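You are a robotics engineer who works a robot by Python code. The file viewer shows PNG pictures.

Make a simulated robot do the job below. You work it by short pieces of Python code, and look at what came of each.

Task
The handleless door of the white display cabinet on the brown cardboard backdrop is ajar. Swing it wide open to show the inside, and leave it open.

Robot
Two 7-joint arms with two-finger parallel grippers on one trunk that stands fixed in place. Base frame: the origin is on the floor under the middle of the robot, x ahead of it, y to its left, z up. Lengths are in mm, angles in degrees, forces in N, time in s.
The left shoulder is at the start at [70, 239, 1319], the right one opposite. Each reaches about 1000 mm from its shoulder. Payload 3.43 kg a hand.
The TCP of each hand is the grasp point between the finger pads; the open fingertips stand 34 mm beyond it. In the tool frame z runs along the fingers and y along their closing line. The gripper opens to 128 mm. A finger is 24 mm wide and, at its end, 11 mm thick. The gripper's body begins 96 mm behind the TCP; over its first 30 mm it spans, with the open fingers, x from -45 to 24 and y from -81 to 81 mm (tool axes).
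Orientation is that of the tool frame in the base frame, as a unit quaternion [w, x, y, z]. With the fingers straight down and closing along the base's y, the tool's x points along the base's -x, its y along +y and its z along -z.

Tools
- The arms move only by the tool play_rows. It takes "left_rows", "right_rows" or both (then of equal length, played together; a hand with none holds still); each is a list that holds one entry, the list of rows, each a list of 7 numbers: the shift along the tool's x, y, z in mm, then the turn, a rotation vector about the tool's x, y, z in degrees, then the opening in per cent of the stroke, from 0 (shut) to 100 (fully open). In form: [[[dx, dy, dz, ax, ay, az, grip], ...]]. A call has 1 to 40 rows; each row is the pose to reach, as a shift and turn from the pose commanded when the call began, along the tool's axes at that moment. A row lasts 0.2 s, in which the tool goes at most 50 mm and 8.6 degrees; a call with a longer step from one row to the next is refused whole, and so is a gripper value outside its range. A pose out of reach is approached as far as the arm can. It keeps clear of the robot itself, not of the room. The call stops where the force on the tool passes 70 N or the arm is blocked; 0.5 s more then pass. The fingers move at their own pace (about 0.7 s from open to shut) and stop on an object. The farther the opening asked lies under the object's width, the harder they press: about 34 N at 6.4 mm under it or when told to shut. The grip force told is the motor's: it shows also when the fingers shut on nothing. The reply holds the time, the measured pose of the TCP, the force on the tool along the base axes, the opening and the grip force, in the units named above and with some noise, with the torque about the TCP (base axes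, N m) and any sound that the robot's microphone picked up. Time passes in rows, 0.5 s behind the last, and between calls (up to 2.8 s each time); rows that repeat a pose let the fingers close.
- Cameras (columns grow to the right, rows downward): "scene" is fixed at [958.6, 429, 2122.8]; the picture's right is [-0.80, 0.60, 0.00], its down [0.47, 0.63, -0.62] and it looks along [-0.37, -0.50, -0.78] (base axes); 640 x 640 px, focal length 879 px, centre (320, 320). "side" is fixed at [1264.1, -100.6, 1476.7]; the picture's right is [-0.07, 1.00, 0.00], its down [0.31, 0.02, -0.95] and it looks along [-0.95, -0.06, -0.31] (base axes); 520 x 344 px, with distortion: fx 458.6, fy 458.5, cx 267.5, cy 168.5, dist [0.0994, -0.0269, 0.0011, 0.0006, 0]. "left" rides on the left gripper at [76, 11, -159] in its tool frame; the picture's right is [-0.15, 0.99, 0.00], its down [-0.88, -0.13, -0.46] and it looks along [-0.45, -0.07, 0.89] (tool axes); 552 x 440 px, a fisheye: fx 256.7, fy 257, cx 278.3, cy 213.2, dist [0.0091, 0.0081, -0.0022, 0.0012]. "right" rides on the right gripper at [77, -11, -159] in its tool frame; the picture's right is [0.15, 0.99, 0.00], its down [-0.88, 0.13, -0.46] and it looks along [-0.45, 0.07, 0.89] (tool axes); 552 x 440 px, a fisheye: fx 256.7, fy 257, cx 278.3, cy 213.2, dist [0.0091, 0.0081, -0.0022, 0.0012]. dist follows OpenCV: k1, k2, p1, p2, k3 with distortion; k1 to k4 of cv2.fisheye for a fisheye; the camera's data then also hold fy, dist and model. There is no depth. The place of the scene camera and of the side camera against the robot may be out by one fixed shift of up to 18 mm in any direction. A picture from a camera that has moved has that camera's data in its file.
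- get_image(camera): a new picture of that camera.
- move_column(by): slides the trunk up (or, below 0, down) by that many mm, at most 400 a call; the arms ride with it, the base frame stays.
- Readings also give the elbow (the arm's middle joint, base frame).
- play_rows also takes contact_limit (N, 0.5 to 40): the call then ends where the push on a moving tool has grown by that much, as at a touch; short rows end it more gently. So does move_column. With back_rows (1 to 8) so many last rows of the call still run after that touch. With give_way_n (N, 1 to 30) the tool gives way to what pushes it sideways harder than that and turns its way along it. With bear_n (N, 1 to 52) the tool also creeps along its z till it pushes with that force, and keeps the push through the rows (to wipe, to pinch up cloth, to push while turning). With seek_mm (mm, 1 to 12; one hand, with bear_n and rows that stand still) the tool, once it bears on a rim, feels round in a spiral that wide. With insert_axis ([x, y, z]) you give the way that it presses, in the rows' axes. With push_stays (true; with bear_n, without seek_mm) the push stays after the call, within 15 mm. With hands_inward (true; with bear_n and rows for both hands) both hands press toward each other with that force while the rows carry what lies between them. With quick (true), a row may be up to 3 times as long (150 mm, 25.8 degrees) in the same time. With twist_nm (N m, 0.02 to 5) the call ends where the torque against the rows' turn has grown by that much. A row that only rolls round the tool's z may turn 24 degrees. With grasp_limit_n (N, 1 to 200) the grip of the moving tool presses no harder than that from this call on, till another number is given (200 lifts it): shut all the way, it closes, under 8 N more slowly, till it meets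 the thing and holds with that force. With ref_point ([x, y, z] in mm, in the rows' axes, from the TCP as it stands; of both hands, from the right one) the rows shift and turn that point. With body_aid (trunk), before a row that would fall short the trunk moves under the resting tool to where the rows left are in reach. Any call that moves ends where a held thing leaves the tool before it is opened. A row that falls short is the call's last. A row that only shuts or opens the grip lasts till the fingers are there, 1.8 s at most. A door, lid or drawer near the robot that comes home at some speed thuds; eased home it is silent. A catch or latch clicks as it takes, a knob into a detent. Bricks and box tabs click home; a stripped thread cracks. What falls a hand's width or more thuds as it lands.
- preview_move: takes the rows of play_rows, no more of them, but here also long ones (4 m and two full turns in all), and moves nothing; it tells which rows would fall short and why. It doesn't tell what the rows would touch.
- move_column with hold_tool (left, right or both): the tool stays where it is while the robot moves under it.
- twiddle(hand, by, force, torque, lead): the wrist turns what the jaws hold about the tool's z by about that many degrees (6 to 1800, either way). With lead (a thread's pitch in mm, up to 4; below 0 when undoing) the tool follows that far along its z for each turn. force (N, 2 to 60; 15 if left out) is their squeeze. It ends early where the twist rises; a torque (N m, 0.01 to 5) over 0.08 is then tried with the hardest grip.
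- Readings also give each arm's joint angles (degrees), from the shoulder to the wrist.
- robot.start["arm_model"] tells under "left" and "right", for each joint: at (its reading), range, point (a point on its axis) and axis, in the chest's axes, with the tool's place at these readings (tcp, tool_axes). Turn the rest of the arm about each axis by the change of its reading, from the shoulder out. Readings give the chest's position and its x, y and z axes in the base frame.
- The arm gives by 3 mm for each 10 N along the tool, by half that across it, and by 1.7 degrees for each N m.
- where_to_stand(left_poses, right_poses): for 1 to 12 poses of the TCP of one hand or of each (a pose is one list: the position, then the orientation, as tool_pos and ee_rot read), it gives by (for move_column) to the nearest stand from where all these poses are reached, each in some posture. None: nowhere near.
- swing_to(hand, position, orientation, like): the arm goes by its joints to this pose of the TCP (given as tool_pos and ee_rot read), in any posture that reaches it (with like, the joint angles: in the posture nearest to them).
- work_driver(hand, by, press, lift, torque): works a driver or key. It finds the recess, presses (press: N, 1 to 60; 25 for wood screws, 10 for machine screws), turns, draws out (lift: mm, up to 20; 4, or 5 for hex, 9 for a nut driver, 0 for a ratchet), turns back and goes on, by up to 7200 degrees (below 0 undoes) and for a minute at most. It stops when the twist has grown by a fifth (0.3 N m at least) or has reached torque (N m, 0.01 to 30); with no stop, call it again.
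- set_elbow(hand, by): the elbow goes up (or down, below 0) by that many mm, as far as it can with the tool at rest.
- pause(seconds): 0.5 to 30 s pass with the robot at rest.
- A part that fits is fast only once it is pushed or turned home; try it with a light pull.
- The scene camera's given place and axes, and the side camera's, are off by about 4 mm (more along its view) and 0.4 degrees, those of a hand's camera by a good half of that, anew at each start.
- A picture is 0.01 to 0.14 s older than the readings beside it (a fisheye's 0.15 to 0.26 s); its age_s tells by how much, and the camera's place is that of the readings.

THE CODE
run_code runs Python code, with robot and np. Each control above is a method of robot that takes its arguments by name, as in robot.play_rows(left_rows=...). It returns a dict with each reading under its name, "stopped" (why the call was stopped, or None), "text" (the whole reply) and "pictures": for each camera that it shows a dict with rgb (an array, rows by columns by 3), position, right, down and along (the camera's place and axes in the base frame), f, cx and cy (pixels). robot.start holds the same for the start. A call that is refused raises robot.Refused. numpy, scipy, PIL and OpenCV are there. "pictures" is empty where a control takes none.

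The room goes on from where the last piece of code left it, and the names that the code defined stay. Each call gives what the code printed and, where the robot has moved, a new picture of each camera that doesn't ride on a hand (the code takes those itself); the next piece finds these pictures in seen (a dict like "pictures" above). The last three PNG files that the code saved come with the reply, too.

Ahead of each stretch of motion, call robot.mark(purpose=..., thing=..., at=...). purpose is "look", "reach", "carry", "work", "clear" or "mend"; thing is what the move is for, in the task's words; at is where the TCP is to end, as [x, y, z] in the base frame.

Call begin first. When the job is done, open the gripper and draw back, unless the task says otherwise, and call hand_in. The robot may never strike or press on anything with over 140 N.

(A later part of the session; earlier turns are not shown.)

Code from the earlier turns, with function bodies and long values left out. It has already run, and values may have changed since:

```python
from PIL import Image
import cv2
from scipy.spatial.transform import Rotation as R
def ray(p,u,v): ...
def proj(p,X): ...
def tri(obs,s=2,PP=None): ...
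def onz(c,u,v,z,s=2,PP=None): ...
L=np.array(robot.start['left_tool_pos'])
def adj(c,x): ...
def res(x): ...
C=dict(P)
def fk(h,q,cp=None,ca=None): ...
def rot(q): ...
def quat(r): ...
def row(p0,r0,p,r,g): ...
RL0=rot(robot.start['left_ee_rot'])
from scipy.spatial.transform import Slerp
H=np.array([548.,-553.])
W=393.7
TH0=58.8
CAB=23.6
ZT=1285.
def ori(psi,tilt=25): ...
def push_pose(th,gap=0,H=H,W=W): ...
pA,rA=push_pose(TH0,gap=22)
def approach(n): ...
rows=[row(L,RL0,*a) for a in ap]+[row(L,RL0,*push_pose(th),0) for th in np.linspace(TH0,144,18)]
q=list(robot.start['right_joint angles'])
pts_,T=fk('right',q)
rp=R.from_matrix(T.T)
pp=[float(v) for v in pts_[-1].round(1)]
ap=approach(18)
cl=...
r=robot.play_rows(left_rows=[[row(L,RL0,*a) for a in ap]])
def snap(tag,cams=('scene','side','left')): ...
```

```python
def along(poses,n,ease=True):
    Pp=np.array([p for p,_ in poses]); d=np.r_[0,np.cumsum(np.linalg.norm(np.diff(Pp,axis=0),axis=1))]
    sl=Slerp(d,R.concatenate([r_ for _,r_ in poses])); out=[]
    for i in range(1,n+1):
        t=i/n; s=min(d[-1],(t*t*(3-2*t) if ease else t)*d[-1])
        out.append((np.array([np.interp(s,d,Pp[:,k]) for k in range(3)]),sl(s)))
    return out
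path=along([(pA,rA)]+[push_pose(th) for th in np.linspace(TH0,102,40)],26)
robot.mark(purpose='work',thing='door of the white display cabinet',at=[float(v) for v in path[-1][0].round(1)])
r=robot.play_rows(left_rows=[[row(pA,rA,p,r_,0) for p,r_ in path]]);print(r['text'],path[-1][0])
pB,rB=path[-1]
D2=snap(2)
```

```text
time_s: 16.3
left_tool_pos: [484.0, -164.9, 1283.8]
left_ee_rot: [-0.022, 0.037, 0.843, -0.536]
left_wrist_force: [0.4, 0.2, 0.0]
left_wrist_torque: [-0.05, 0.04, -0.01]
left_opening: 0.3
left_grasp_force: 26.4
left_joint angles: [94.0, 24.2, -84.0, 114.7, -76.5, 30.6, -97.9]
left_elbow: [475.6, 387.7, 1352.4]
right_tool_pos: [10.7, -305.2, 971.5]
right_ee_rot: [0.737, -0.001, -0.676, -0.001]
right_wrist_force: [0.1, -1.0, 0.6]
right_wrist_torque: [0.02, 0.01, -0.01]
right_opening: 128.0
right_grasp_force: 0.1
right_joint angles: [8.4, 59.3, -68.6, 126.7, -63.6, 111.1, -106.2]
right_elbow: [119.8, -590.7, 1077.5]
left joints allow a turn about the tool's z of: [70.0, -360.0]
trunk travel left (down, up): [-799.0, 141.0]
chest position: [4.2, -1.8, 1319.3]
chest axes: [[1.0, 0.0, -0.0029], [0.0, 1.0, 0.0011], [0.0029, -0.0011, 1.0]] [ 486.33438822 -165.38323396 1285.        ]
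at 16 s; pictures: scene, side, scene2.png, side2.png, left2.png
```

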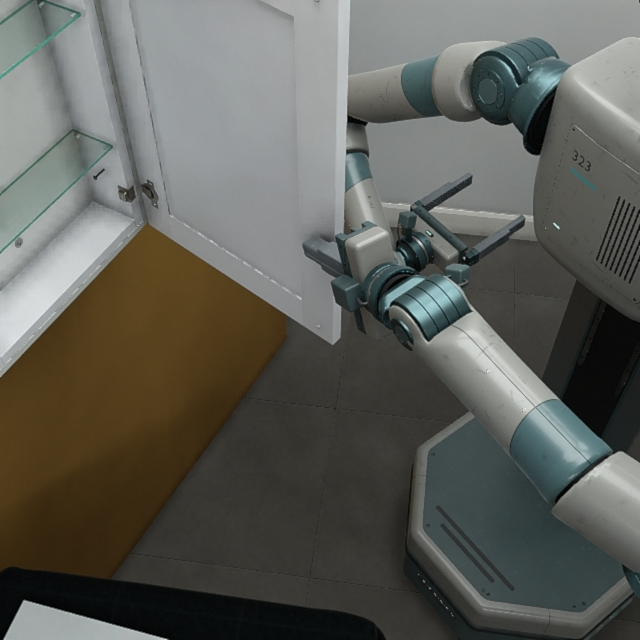

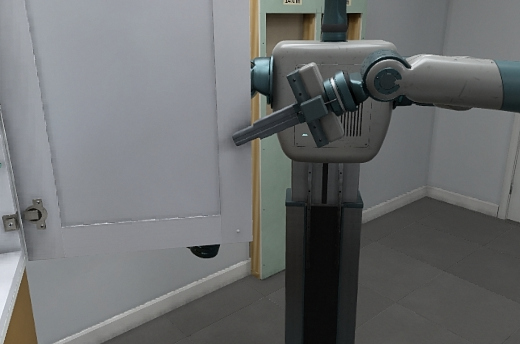

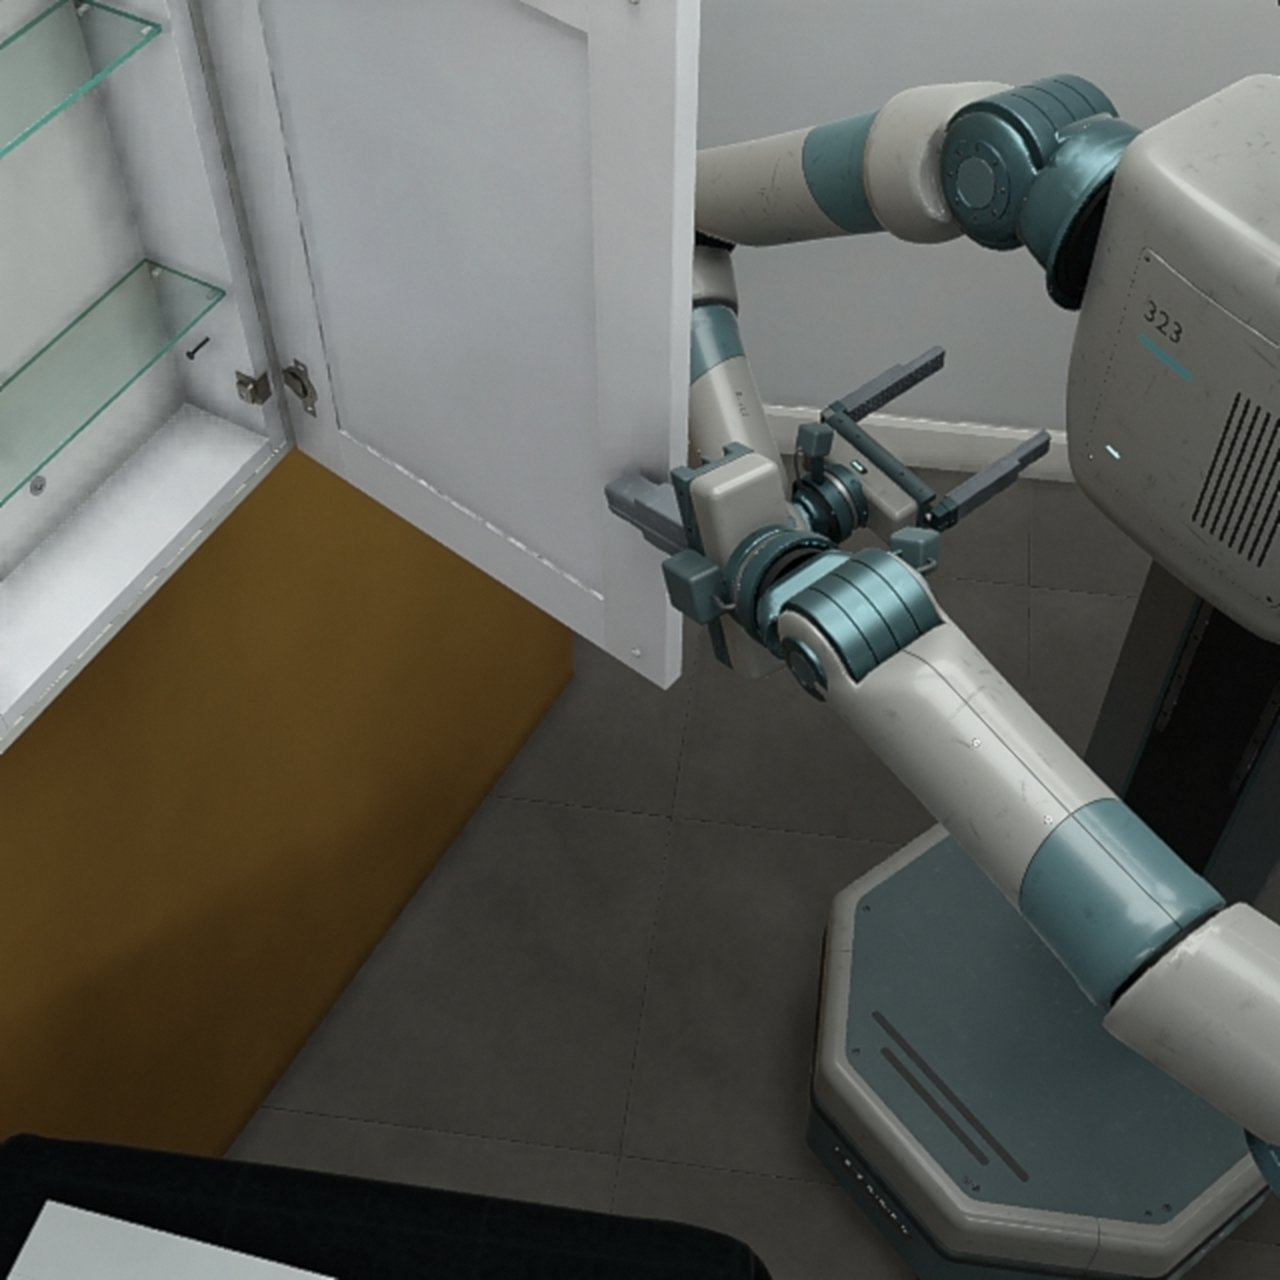

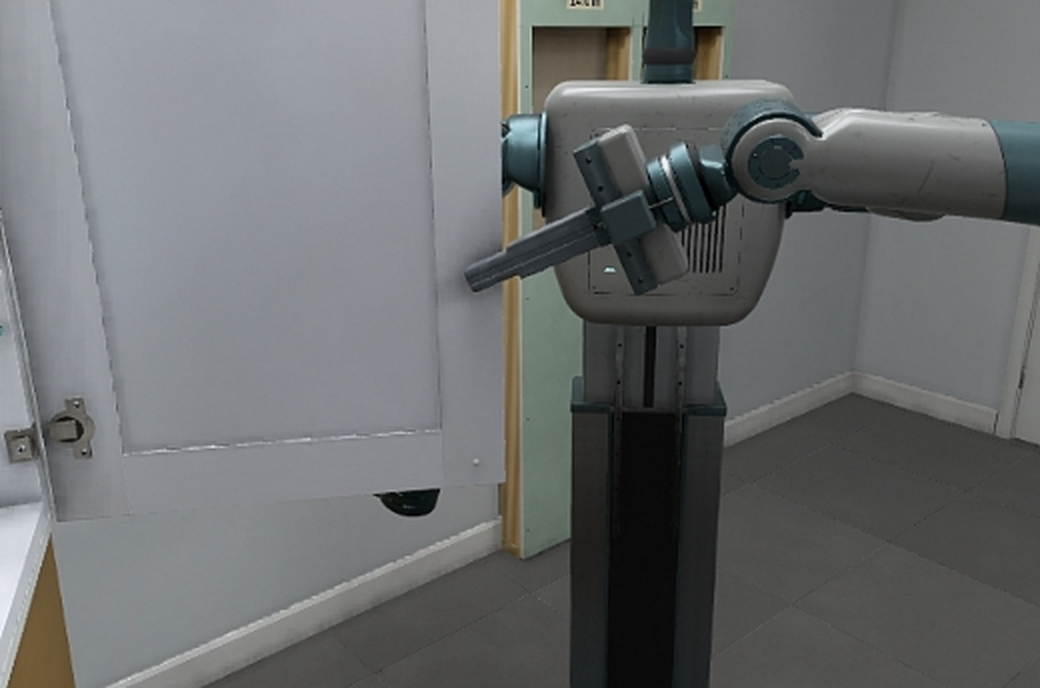

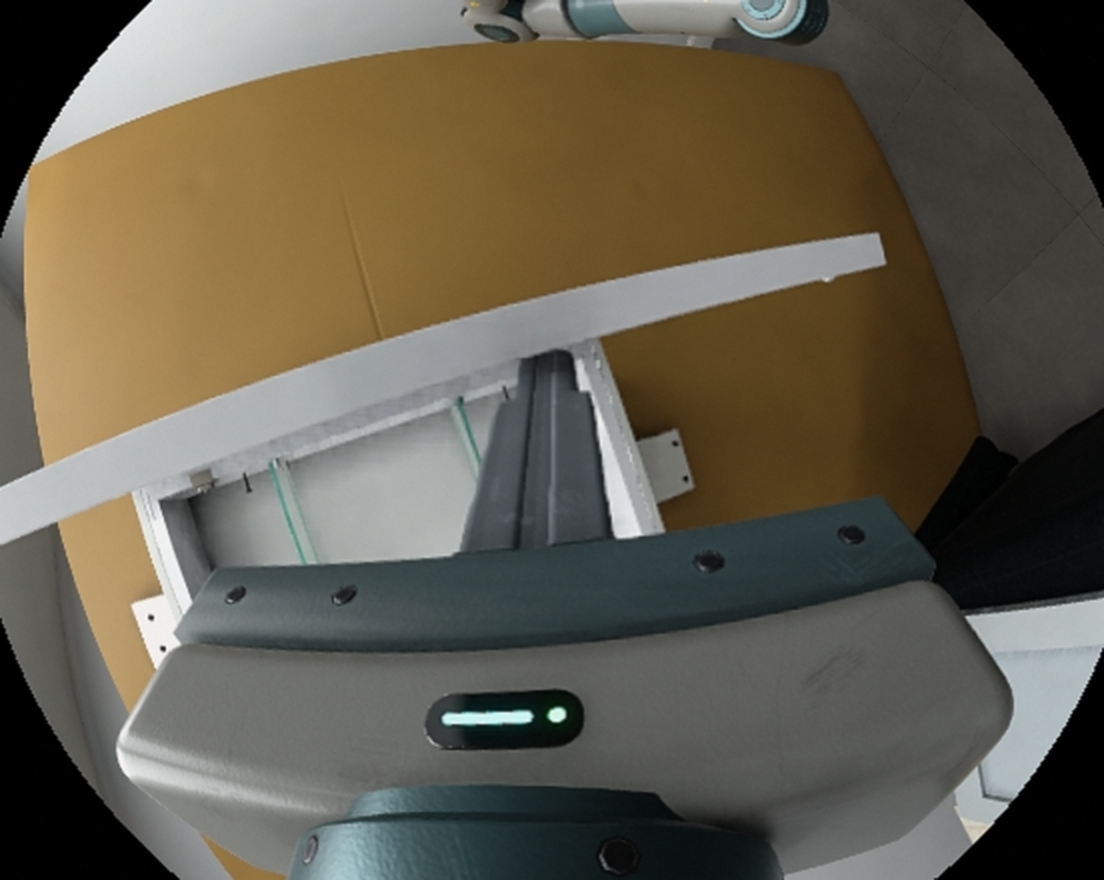

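```python
e=tri([('scene',666,690),('side',504,483),('left',886,264)],PP=D2);h=tri([('scene',296,446),('side',57,520)],PP=D2)
print(e,h,np.degrees(np.arctan2(*(e[0][:2]-H)[::-1]))-CAB,np.linalg.norm(e[0][:2]-H))
assert abs(np.linalg.norm(e[0][:2]-H)-W)<12
path=[push_pose(th) for th in np.linspace(102,126,41)[1:]]
robot.mark(purpose='work',thing='door of the white display cabinet',at=[float(v) for v in path[-1][0].round(1)])
r=robot.play_rows(left_rows=[[row(pB,rB,p,r_,0) for p,r_ in path]],contact_limit=5);print(r['text'],path[-1][0])
D3=snap(3,('left',))
```

```text
(array([ 462.6, -168.4, 1068.5]), [1.6, 1.7, 2.6]) (array([ 557.5, -544.6, 1071. ]), [1.2, 1.2]) 78.9193430686044 393.96740981964484
time_s: 24.8
left_tool_pos: [351.7, -229.1, 1284.6]
left_ee_rot: [-0.065, 0.101, 0.836, -0.535]
left_wrist_force: [-0.8, 0.1, 0.5]
left_wrist_torque: [-0.03, -0.01, 0.01]
left_opening: 0.3
left_grasp_force: 26.4
left_joint angles: [99.5, 13.4, -88.0, 124.3, -96.1, 24.1, -72.4]
left_elbow: [492.3, 309.2, 1386.7]
right_tool_pos: [10.6, -305.3, 971.4]
right_ee_rot: [0.737, -0.001, -0.676, -0.001]
right_wrist_force: [-0.5, 0.5, -0.3]
right_wrist_torque: [0.02, 0.03, 0.0]
right_opening: 128.0
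right_grasp_force: 0.1
right_joint angles: [8.4, 59.3, -68.6, 126.8, -63.4, 111.0, -106.1]
right_elbow: [118.6, -590.8, 1076.0]
left joints allow a turn about the tool's z of: [170.0, -250.0]
trunk travel left (down, up): [-799.0, 141.0]
chest position: [4.2, -0.2, 1319.1]
chest axes: [[1.0, 0.0, -0.0027], [0.0, 1.0, 0.0015], [0.0027, -0.0015, 1.0]] [ 352.70564843 -229.29234373 1285.        ]
at 25 s; pictures: scene, side, left3.png
```

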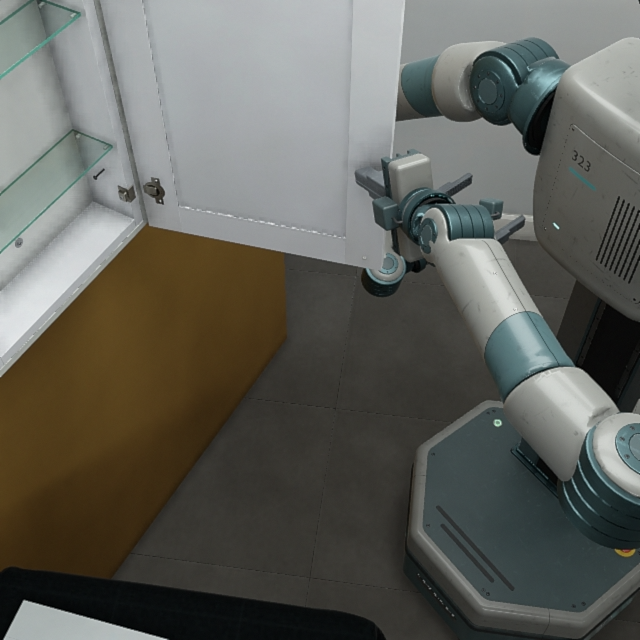

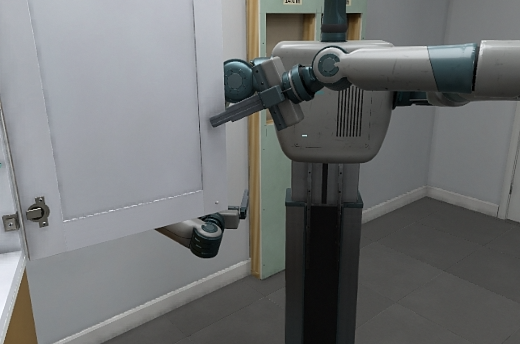

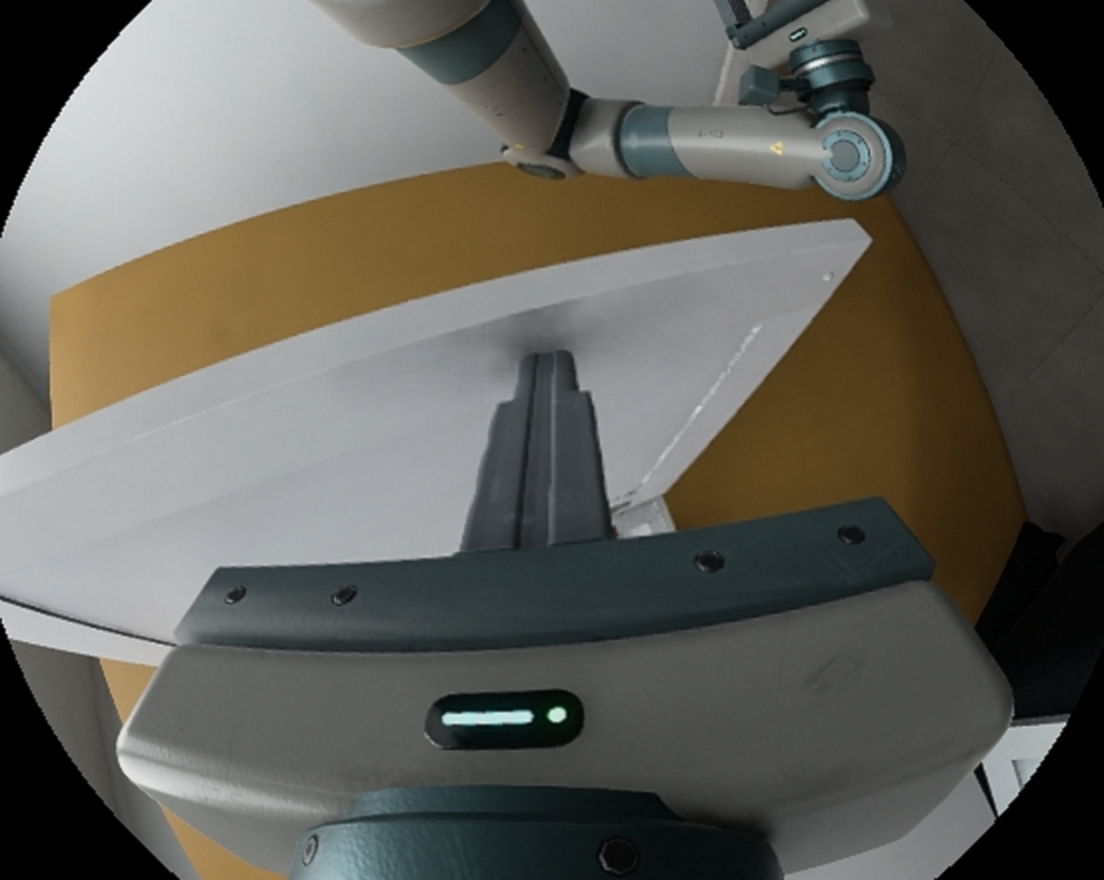

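```python
pC,rC=path[-1]
path=[push_pose(th) for th in np.linspace(126,138.5,29)[1:]]
robot.mark(purpose='work',thing='door of the white display cabinet',at=[float(v) for v in path[-1][0].round(1)])
r=robot.play_rows(left_rows=[[row(pC,rC,p,r_,0) for p,r_ in path]],contact_limit=4);print(r['text'],r['stopped'],path[-1][0])
D4=snap(4)
```

```text
time_s: 26.1
left_tool_pos: [349.4, -230.9, 1285.2]
left_ee_rot: [-0.065, 0.1, 0.838, -0.532]
left_wrist_force: [1.4, -1.2, -0.8]
left_wrist_torque: [0.0, -0.01, 0.08]
left_opening: 0.3
left_grasp_force: 26.5
left_joint angles: [99.5, 13.0, -87.8, 124.4, -97.1, 24.6, -71.1]
left_elbow: [489.5, 304.2, 1389.2]
right_tool_pos: [9.0, -305.7, 972.0]
right_ee_rot: [0.737, -0.001, -0.675, -0.001]
right_wrist_force: [-0.6, -0.1, -0.6]
right_wrist_torque: [0.01, -0.02, 0.01]
right_opening: 128.0
right_grasp_force: 0.1
right_joint angles: [8.3, 59.4, -68.6, 126.8, -63.5, 111.0, -106.1]
right_elbow: [117.8, -592.6, 1079.6]
left joints allow a turn about the tool's z of: [170.0, -250.0]
trunk travel left (down, up): [-799.0, 141.0]
chest position: [4.6, -0.4, 1319.1]
chest axes: [[1.0, -0.0003, -0.003], [0.0003, 1.0, 0.0017], [0.003, -0.0017, 1.0]]
stopped in row 4 (left hand): the force on the tool changed by as much as was asked; the commanded pose now lies on the row's line, as far along as the tool got stopped in row 4 (left hand): the force on the tool changed by as much as was asked; the commanded pose now lies on the row's line, as far along as the tool got [ 296.2949318  -284.04228056 1285.        ]
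at 26 s; pictures: scene, side, scene4.png, side4.png, left4.png
```

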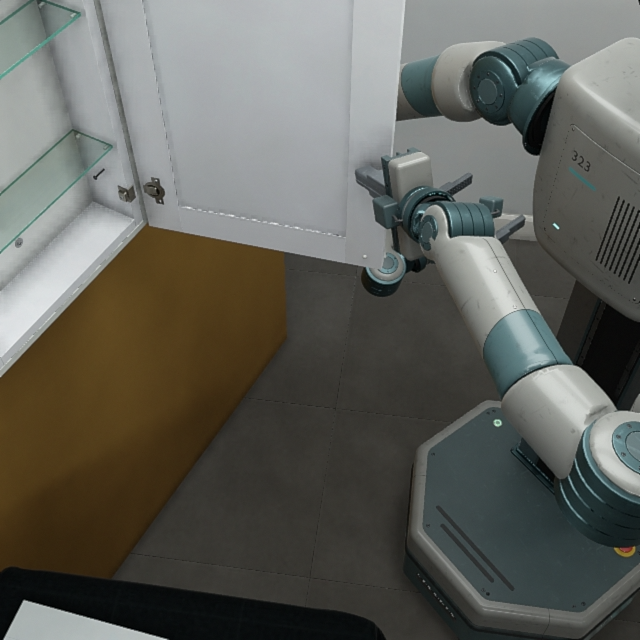

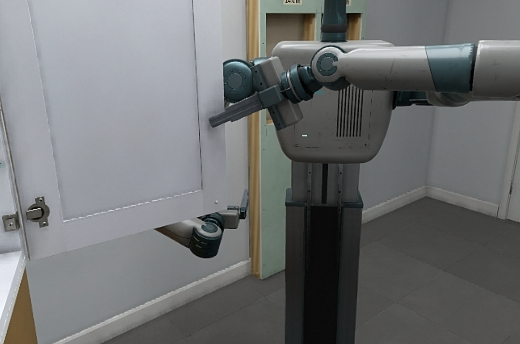

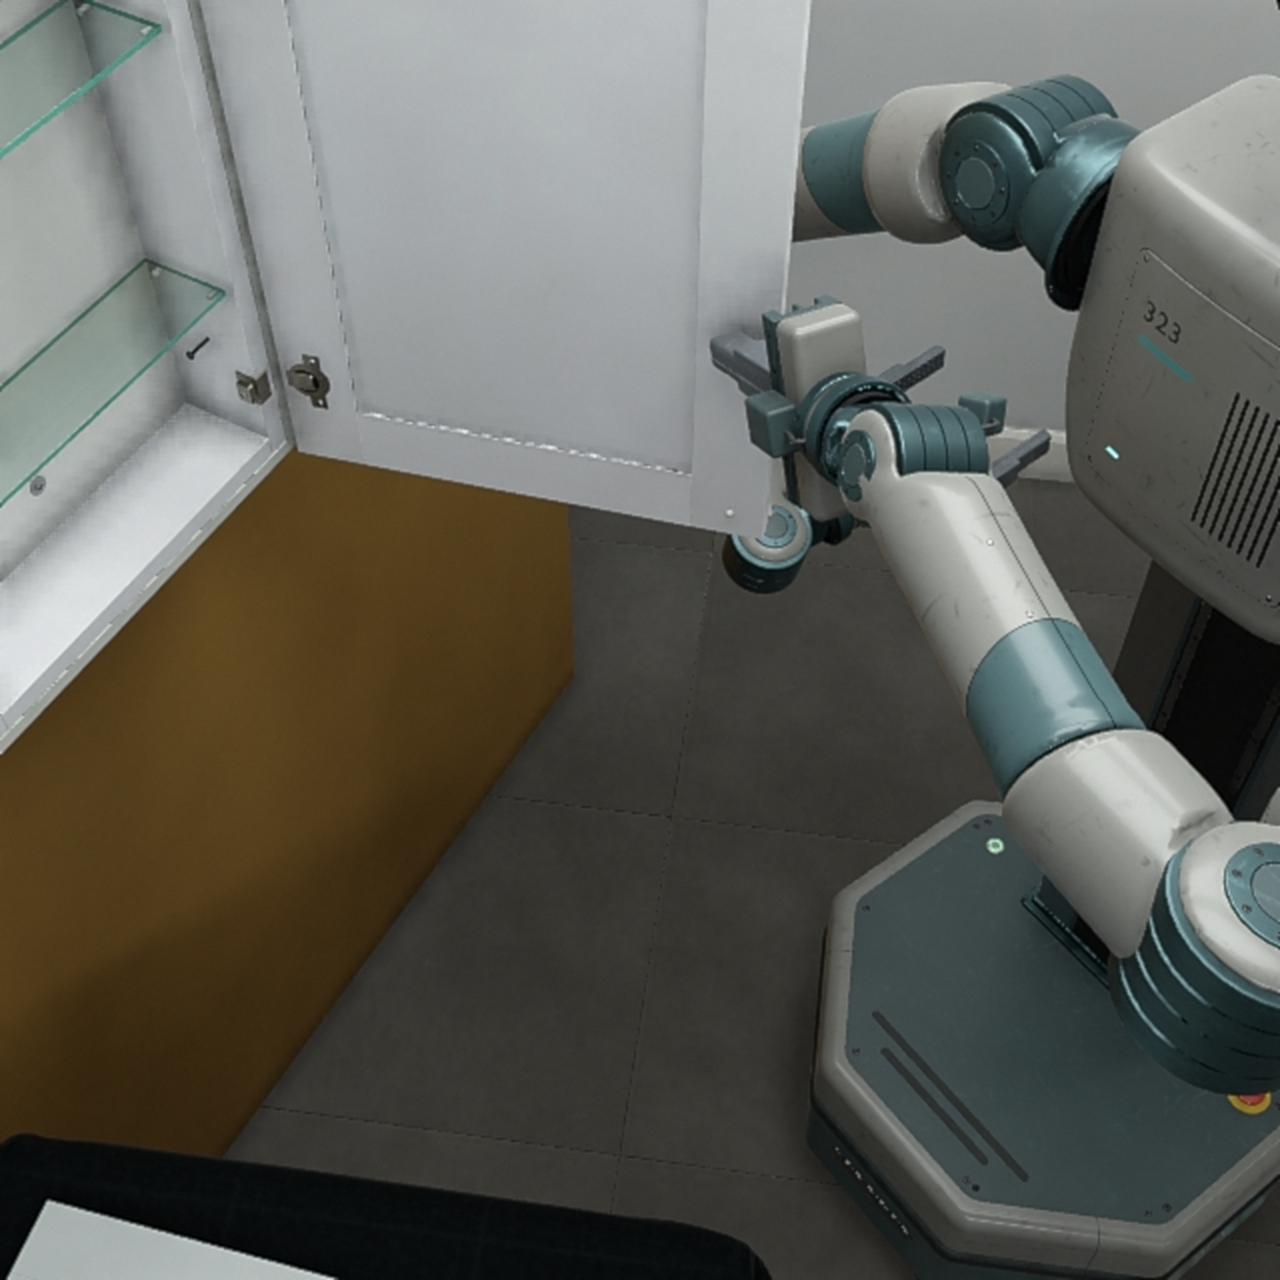

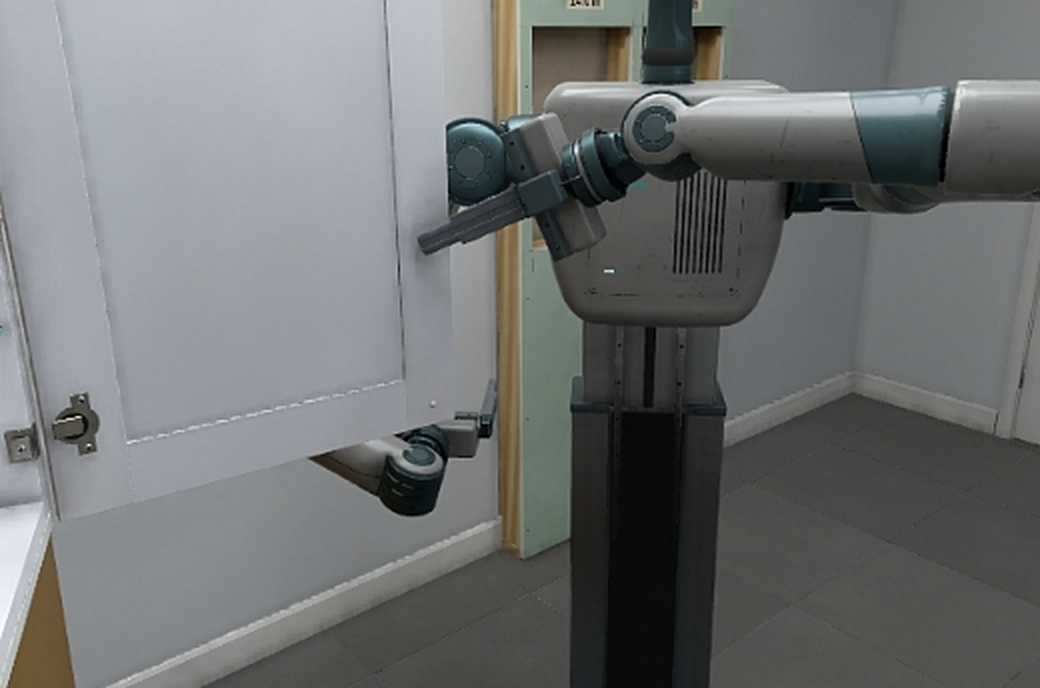

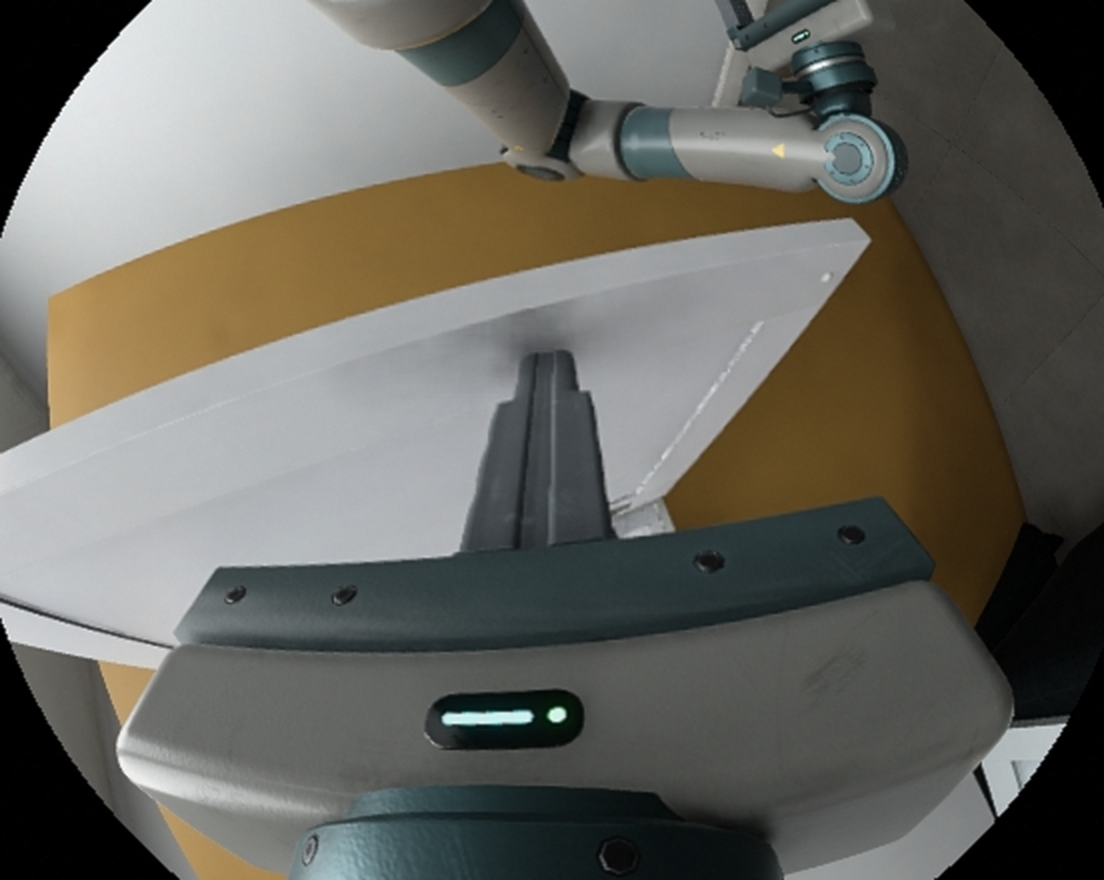

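```python
pD=np.array(r['left_tool_pos']);rD=rot(r['left_ee_rot']);pE=np.array([450.,-70,1290])
n=12;rows=[]
for i in range(1,n+1):
    t=i/n;s=t*t*(3-2*t); rows.append(row(pD,rD,pD+s*(pE-pD),rD,float(np.clip((s-.2)/.7,0,1)*100)))
pv=robot.preview_move(left_rows=[rows])['text'];print(pv);assert 'every row' in pv
robot.mark(purpose='clear',thing='door of the white display cabinet',at=[float(v) for v in pE])
r=robot.play_rows(left_rows=[rows]);print(r['text'])
D5=snap(5)
def bump(D):
    g=D['scene']['rgb'][248:265,356:373].astype(float).mean(2); return np.unravel_index(cv2.GaussianBlur(g,(3,3),0).argmax(),g.shape)
print(bump(D4),bump(D5))
e=tri([('scene',762,537),('side',456,421),('left',870,241)],PP=D4);print(e,np.degrees(np.arctan2(*(e[0][:2]-H)[::-1]))-CAB)
```

```text
every row is in reach
time_s: 29.0
left_tool_pos: [449.2, -70.9, 1289.7]
left_ee_rot: [-0.067, 0.103, 0.837, -0.533]
left_wrist_force: [0.7, -0.1, -0.1]
left_wrist_torque: [0.01, 0.02, 0.02]
left_opening: 128.0
left_grasp_force: 0.0
left_joint angles: [87.9, 35.2, -74.6, 120.0, -58.4, 42.3, -118.0]
left_elbow: [437.6, 460.0, 1310.4]
right_tool_pos: [10.0, -303.8, 971.6]
right_ee_rot: [0.738, -0.002, -0.675, -0.001]
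right_wrist_force: [0.5, 0.2, 0.2]
right_wrist_torque: [0.0, 0.02, 0.02]
right_opening: 128.0
right_grasp_force: 0.1
right_joint angles: [8.4, 59.5, -68.6, 127.1, -63.3, 111.0, -105.9]
right_elbow: [118.2, -592.4, 1079.0]
left joints allow a turn about the tool's z of: [60.0, -360.0]
trunk travel left (down, up): [-799.0, 141.0]
chest position: [3.5, -0.8, 1316.4]
chest axes: [[1.0, 0.0, -0.0028], [0.0, 1.0, 0.0007], [0.0028, -0.0007, 1.0]]
(np.int64(8), np.int64(8)) (np.int64(8), np.int64(9))
(array([ 311.7, -239.8, 1067.8]), [2.9, 5.3, 2.8]) 103.43345756515458
at 29 s; pictures: scene, side, scene5.png, side5.png, left5.png
```

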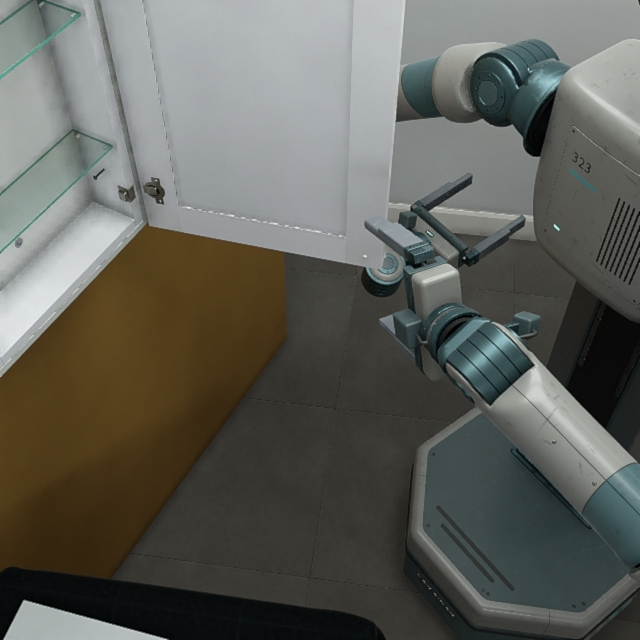

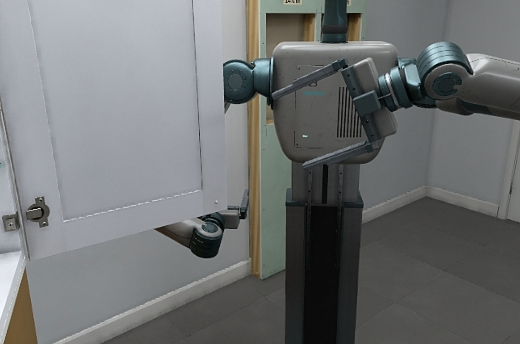

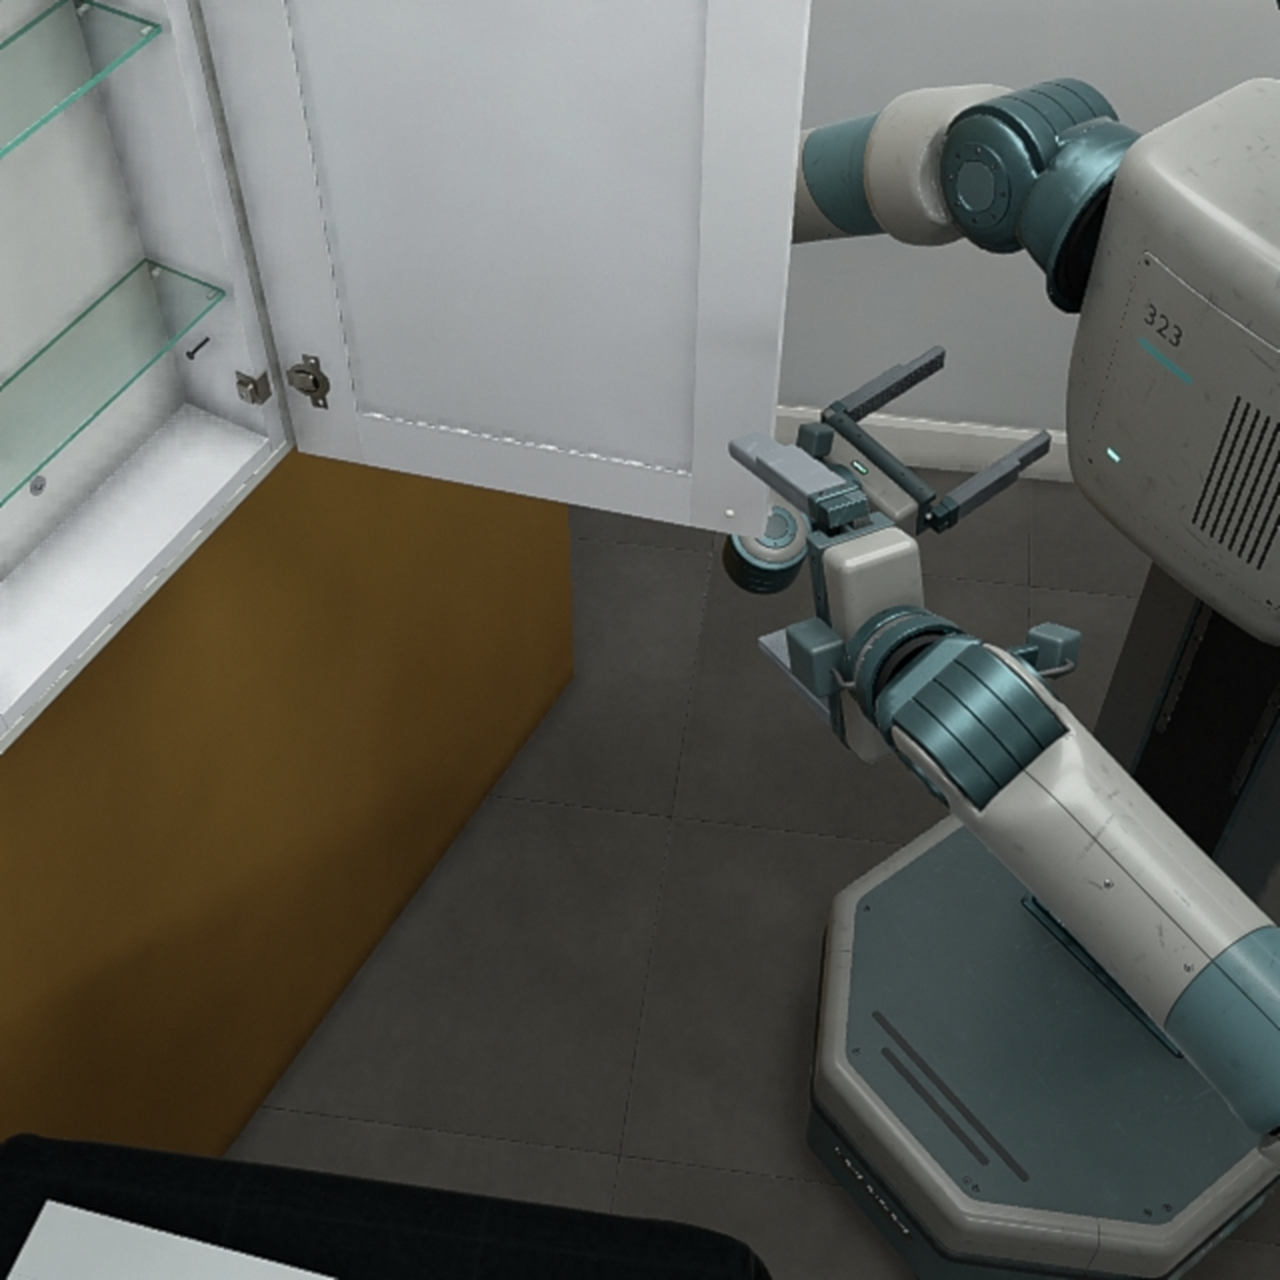

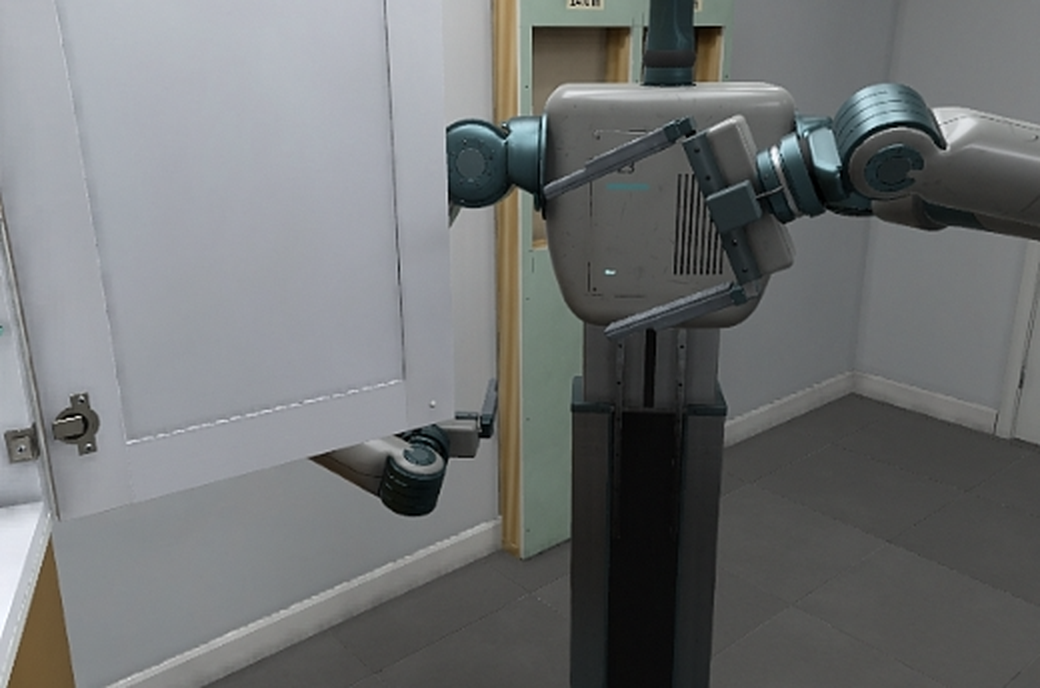

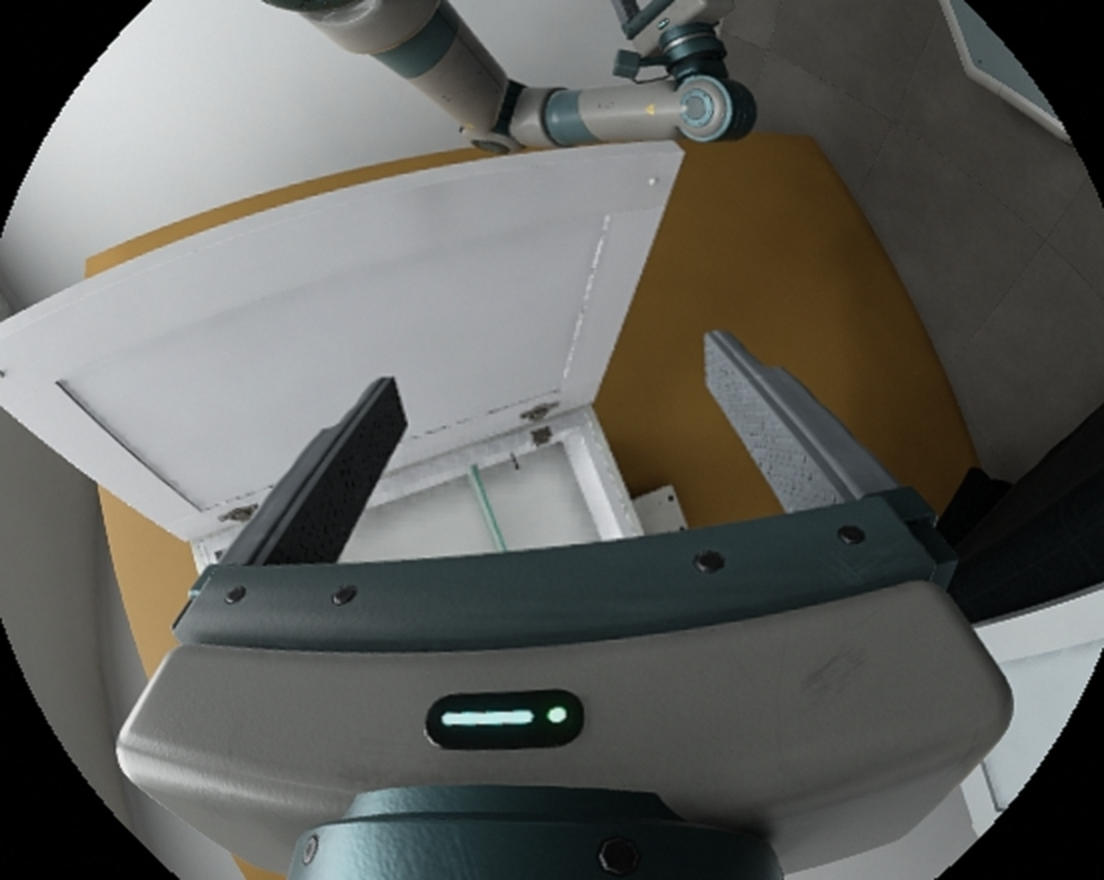

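Request:
hand_in()

```text
Handed in.
```

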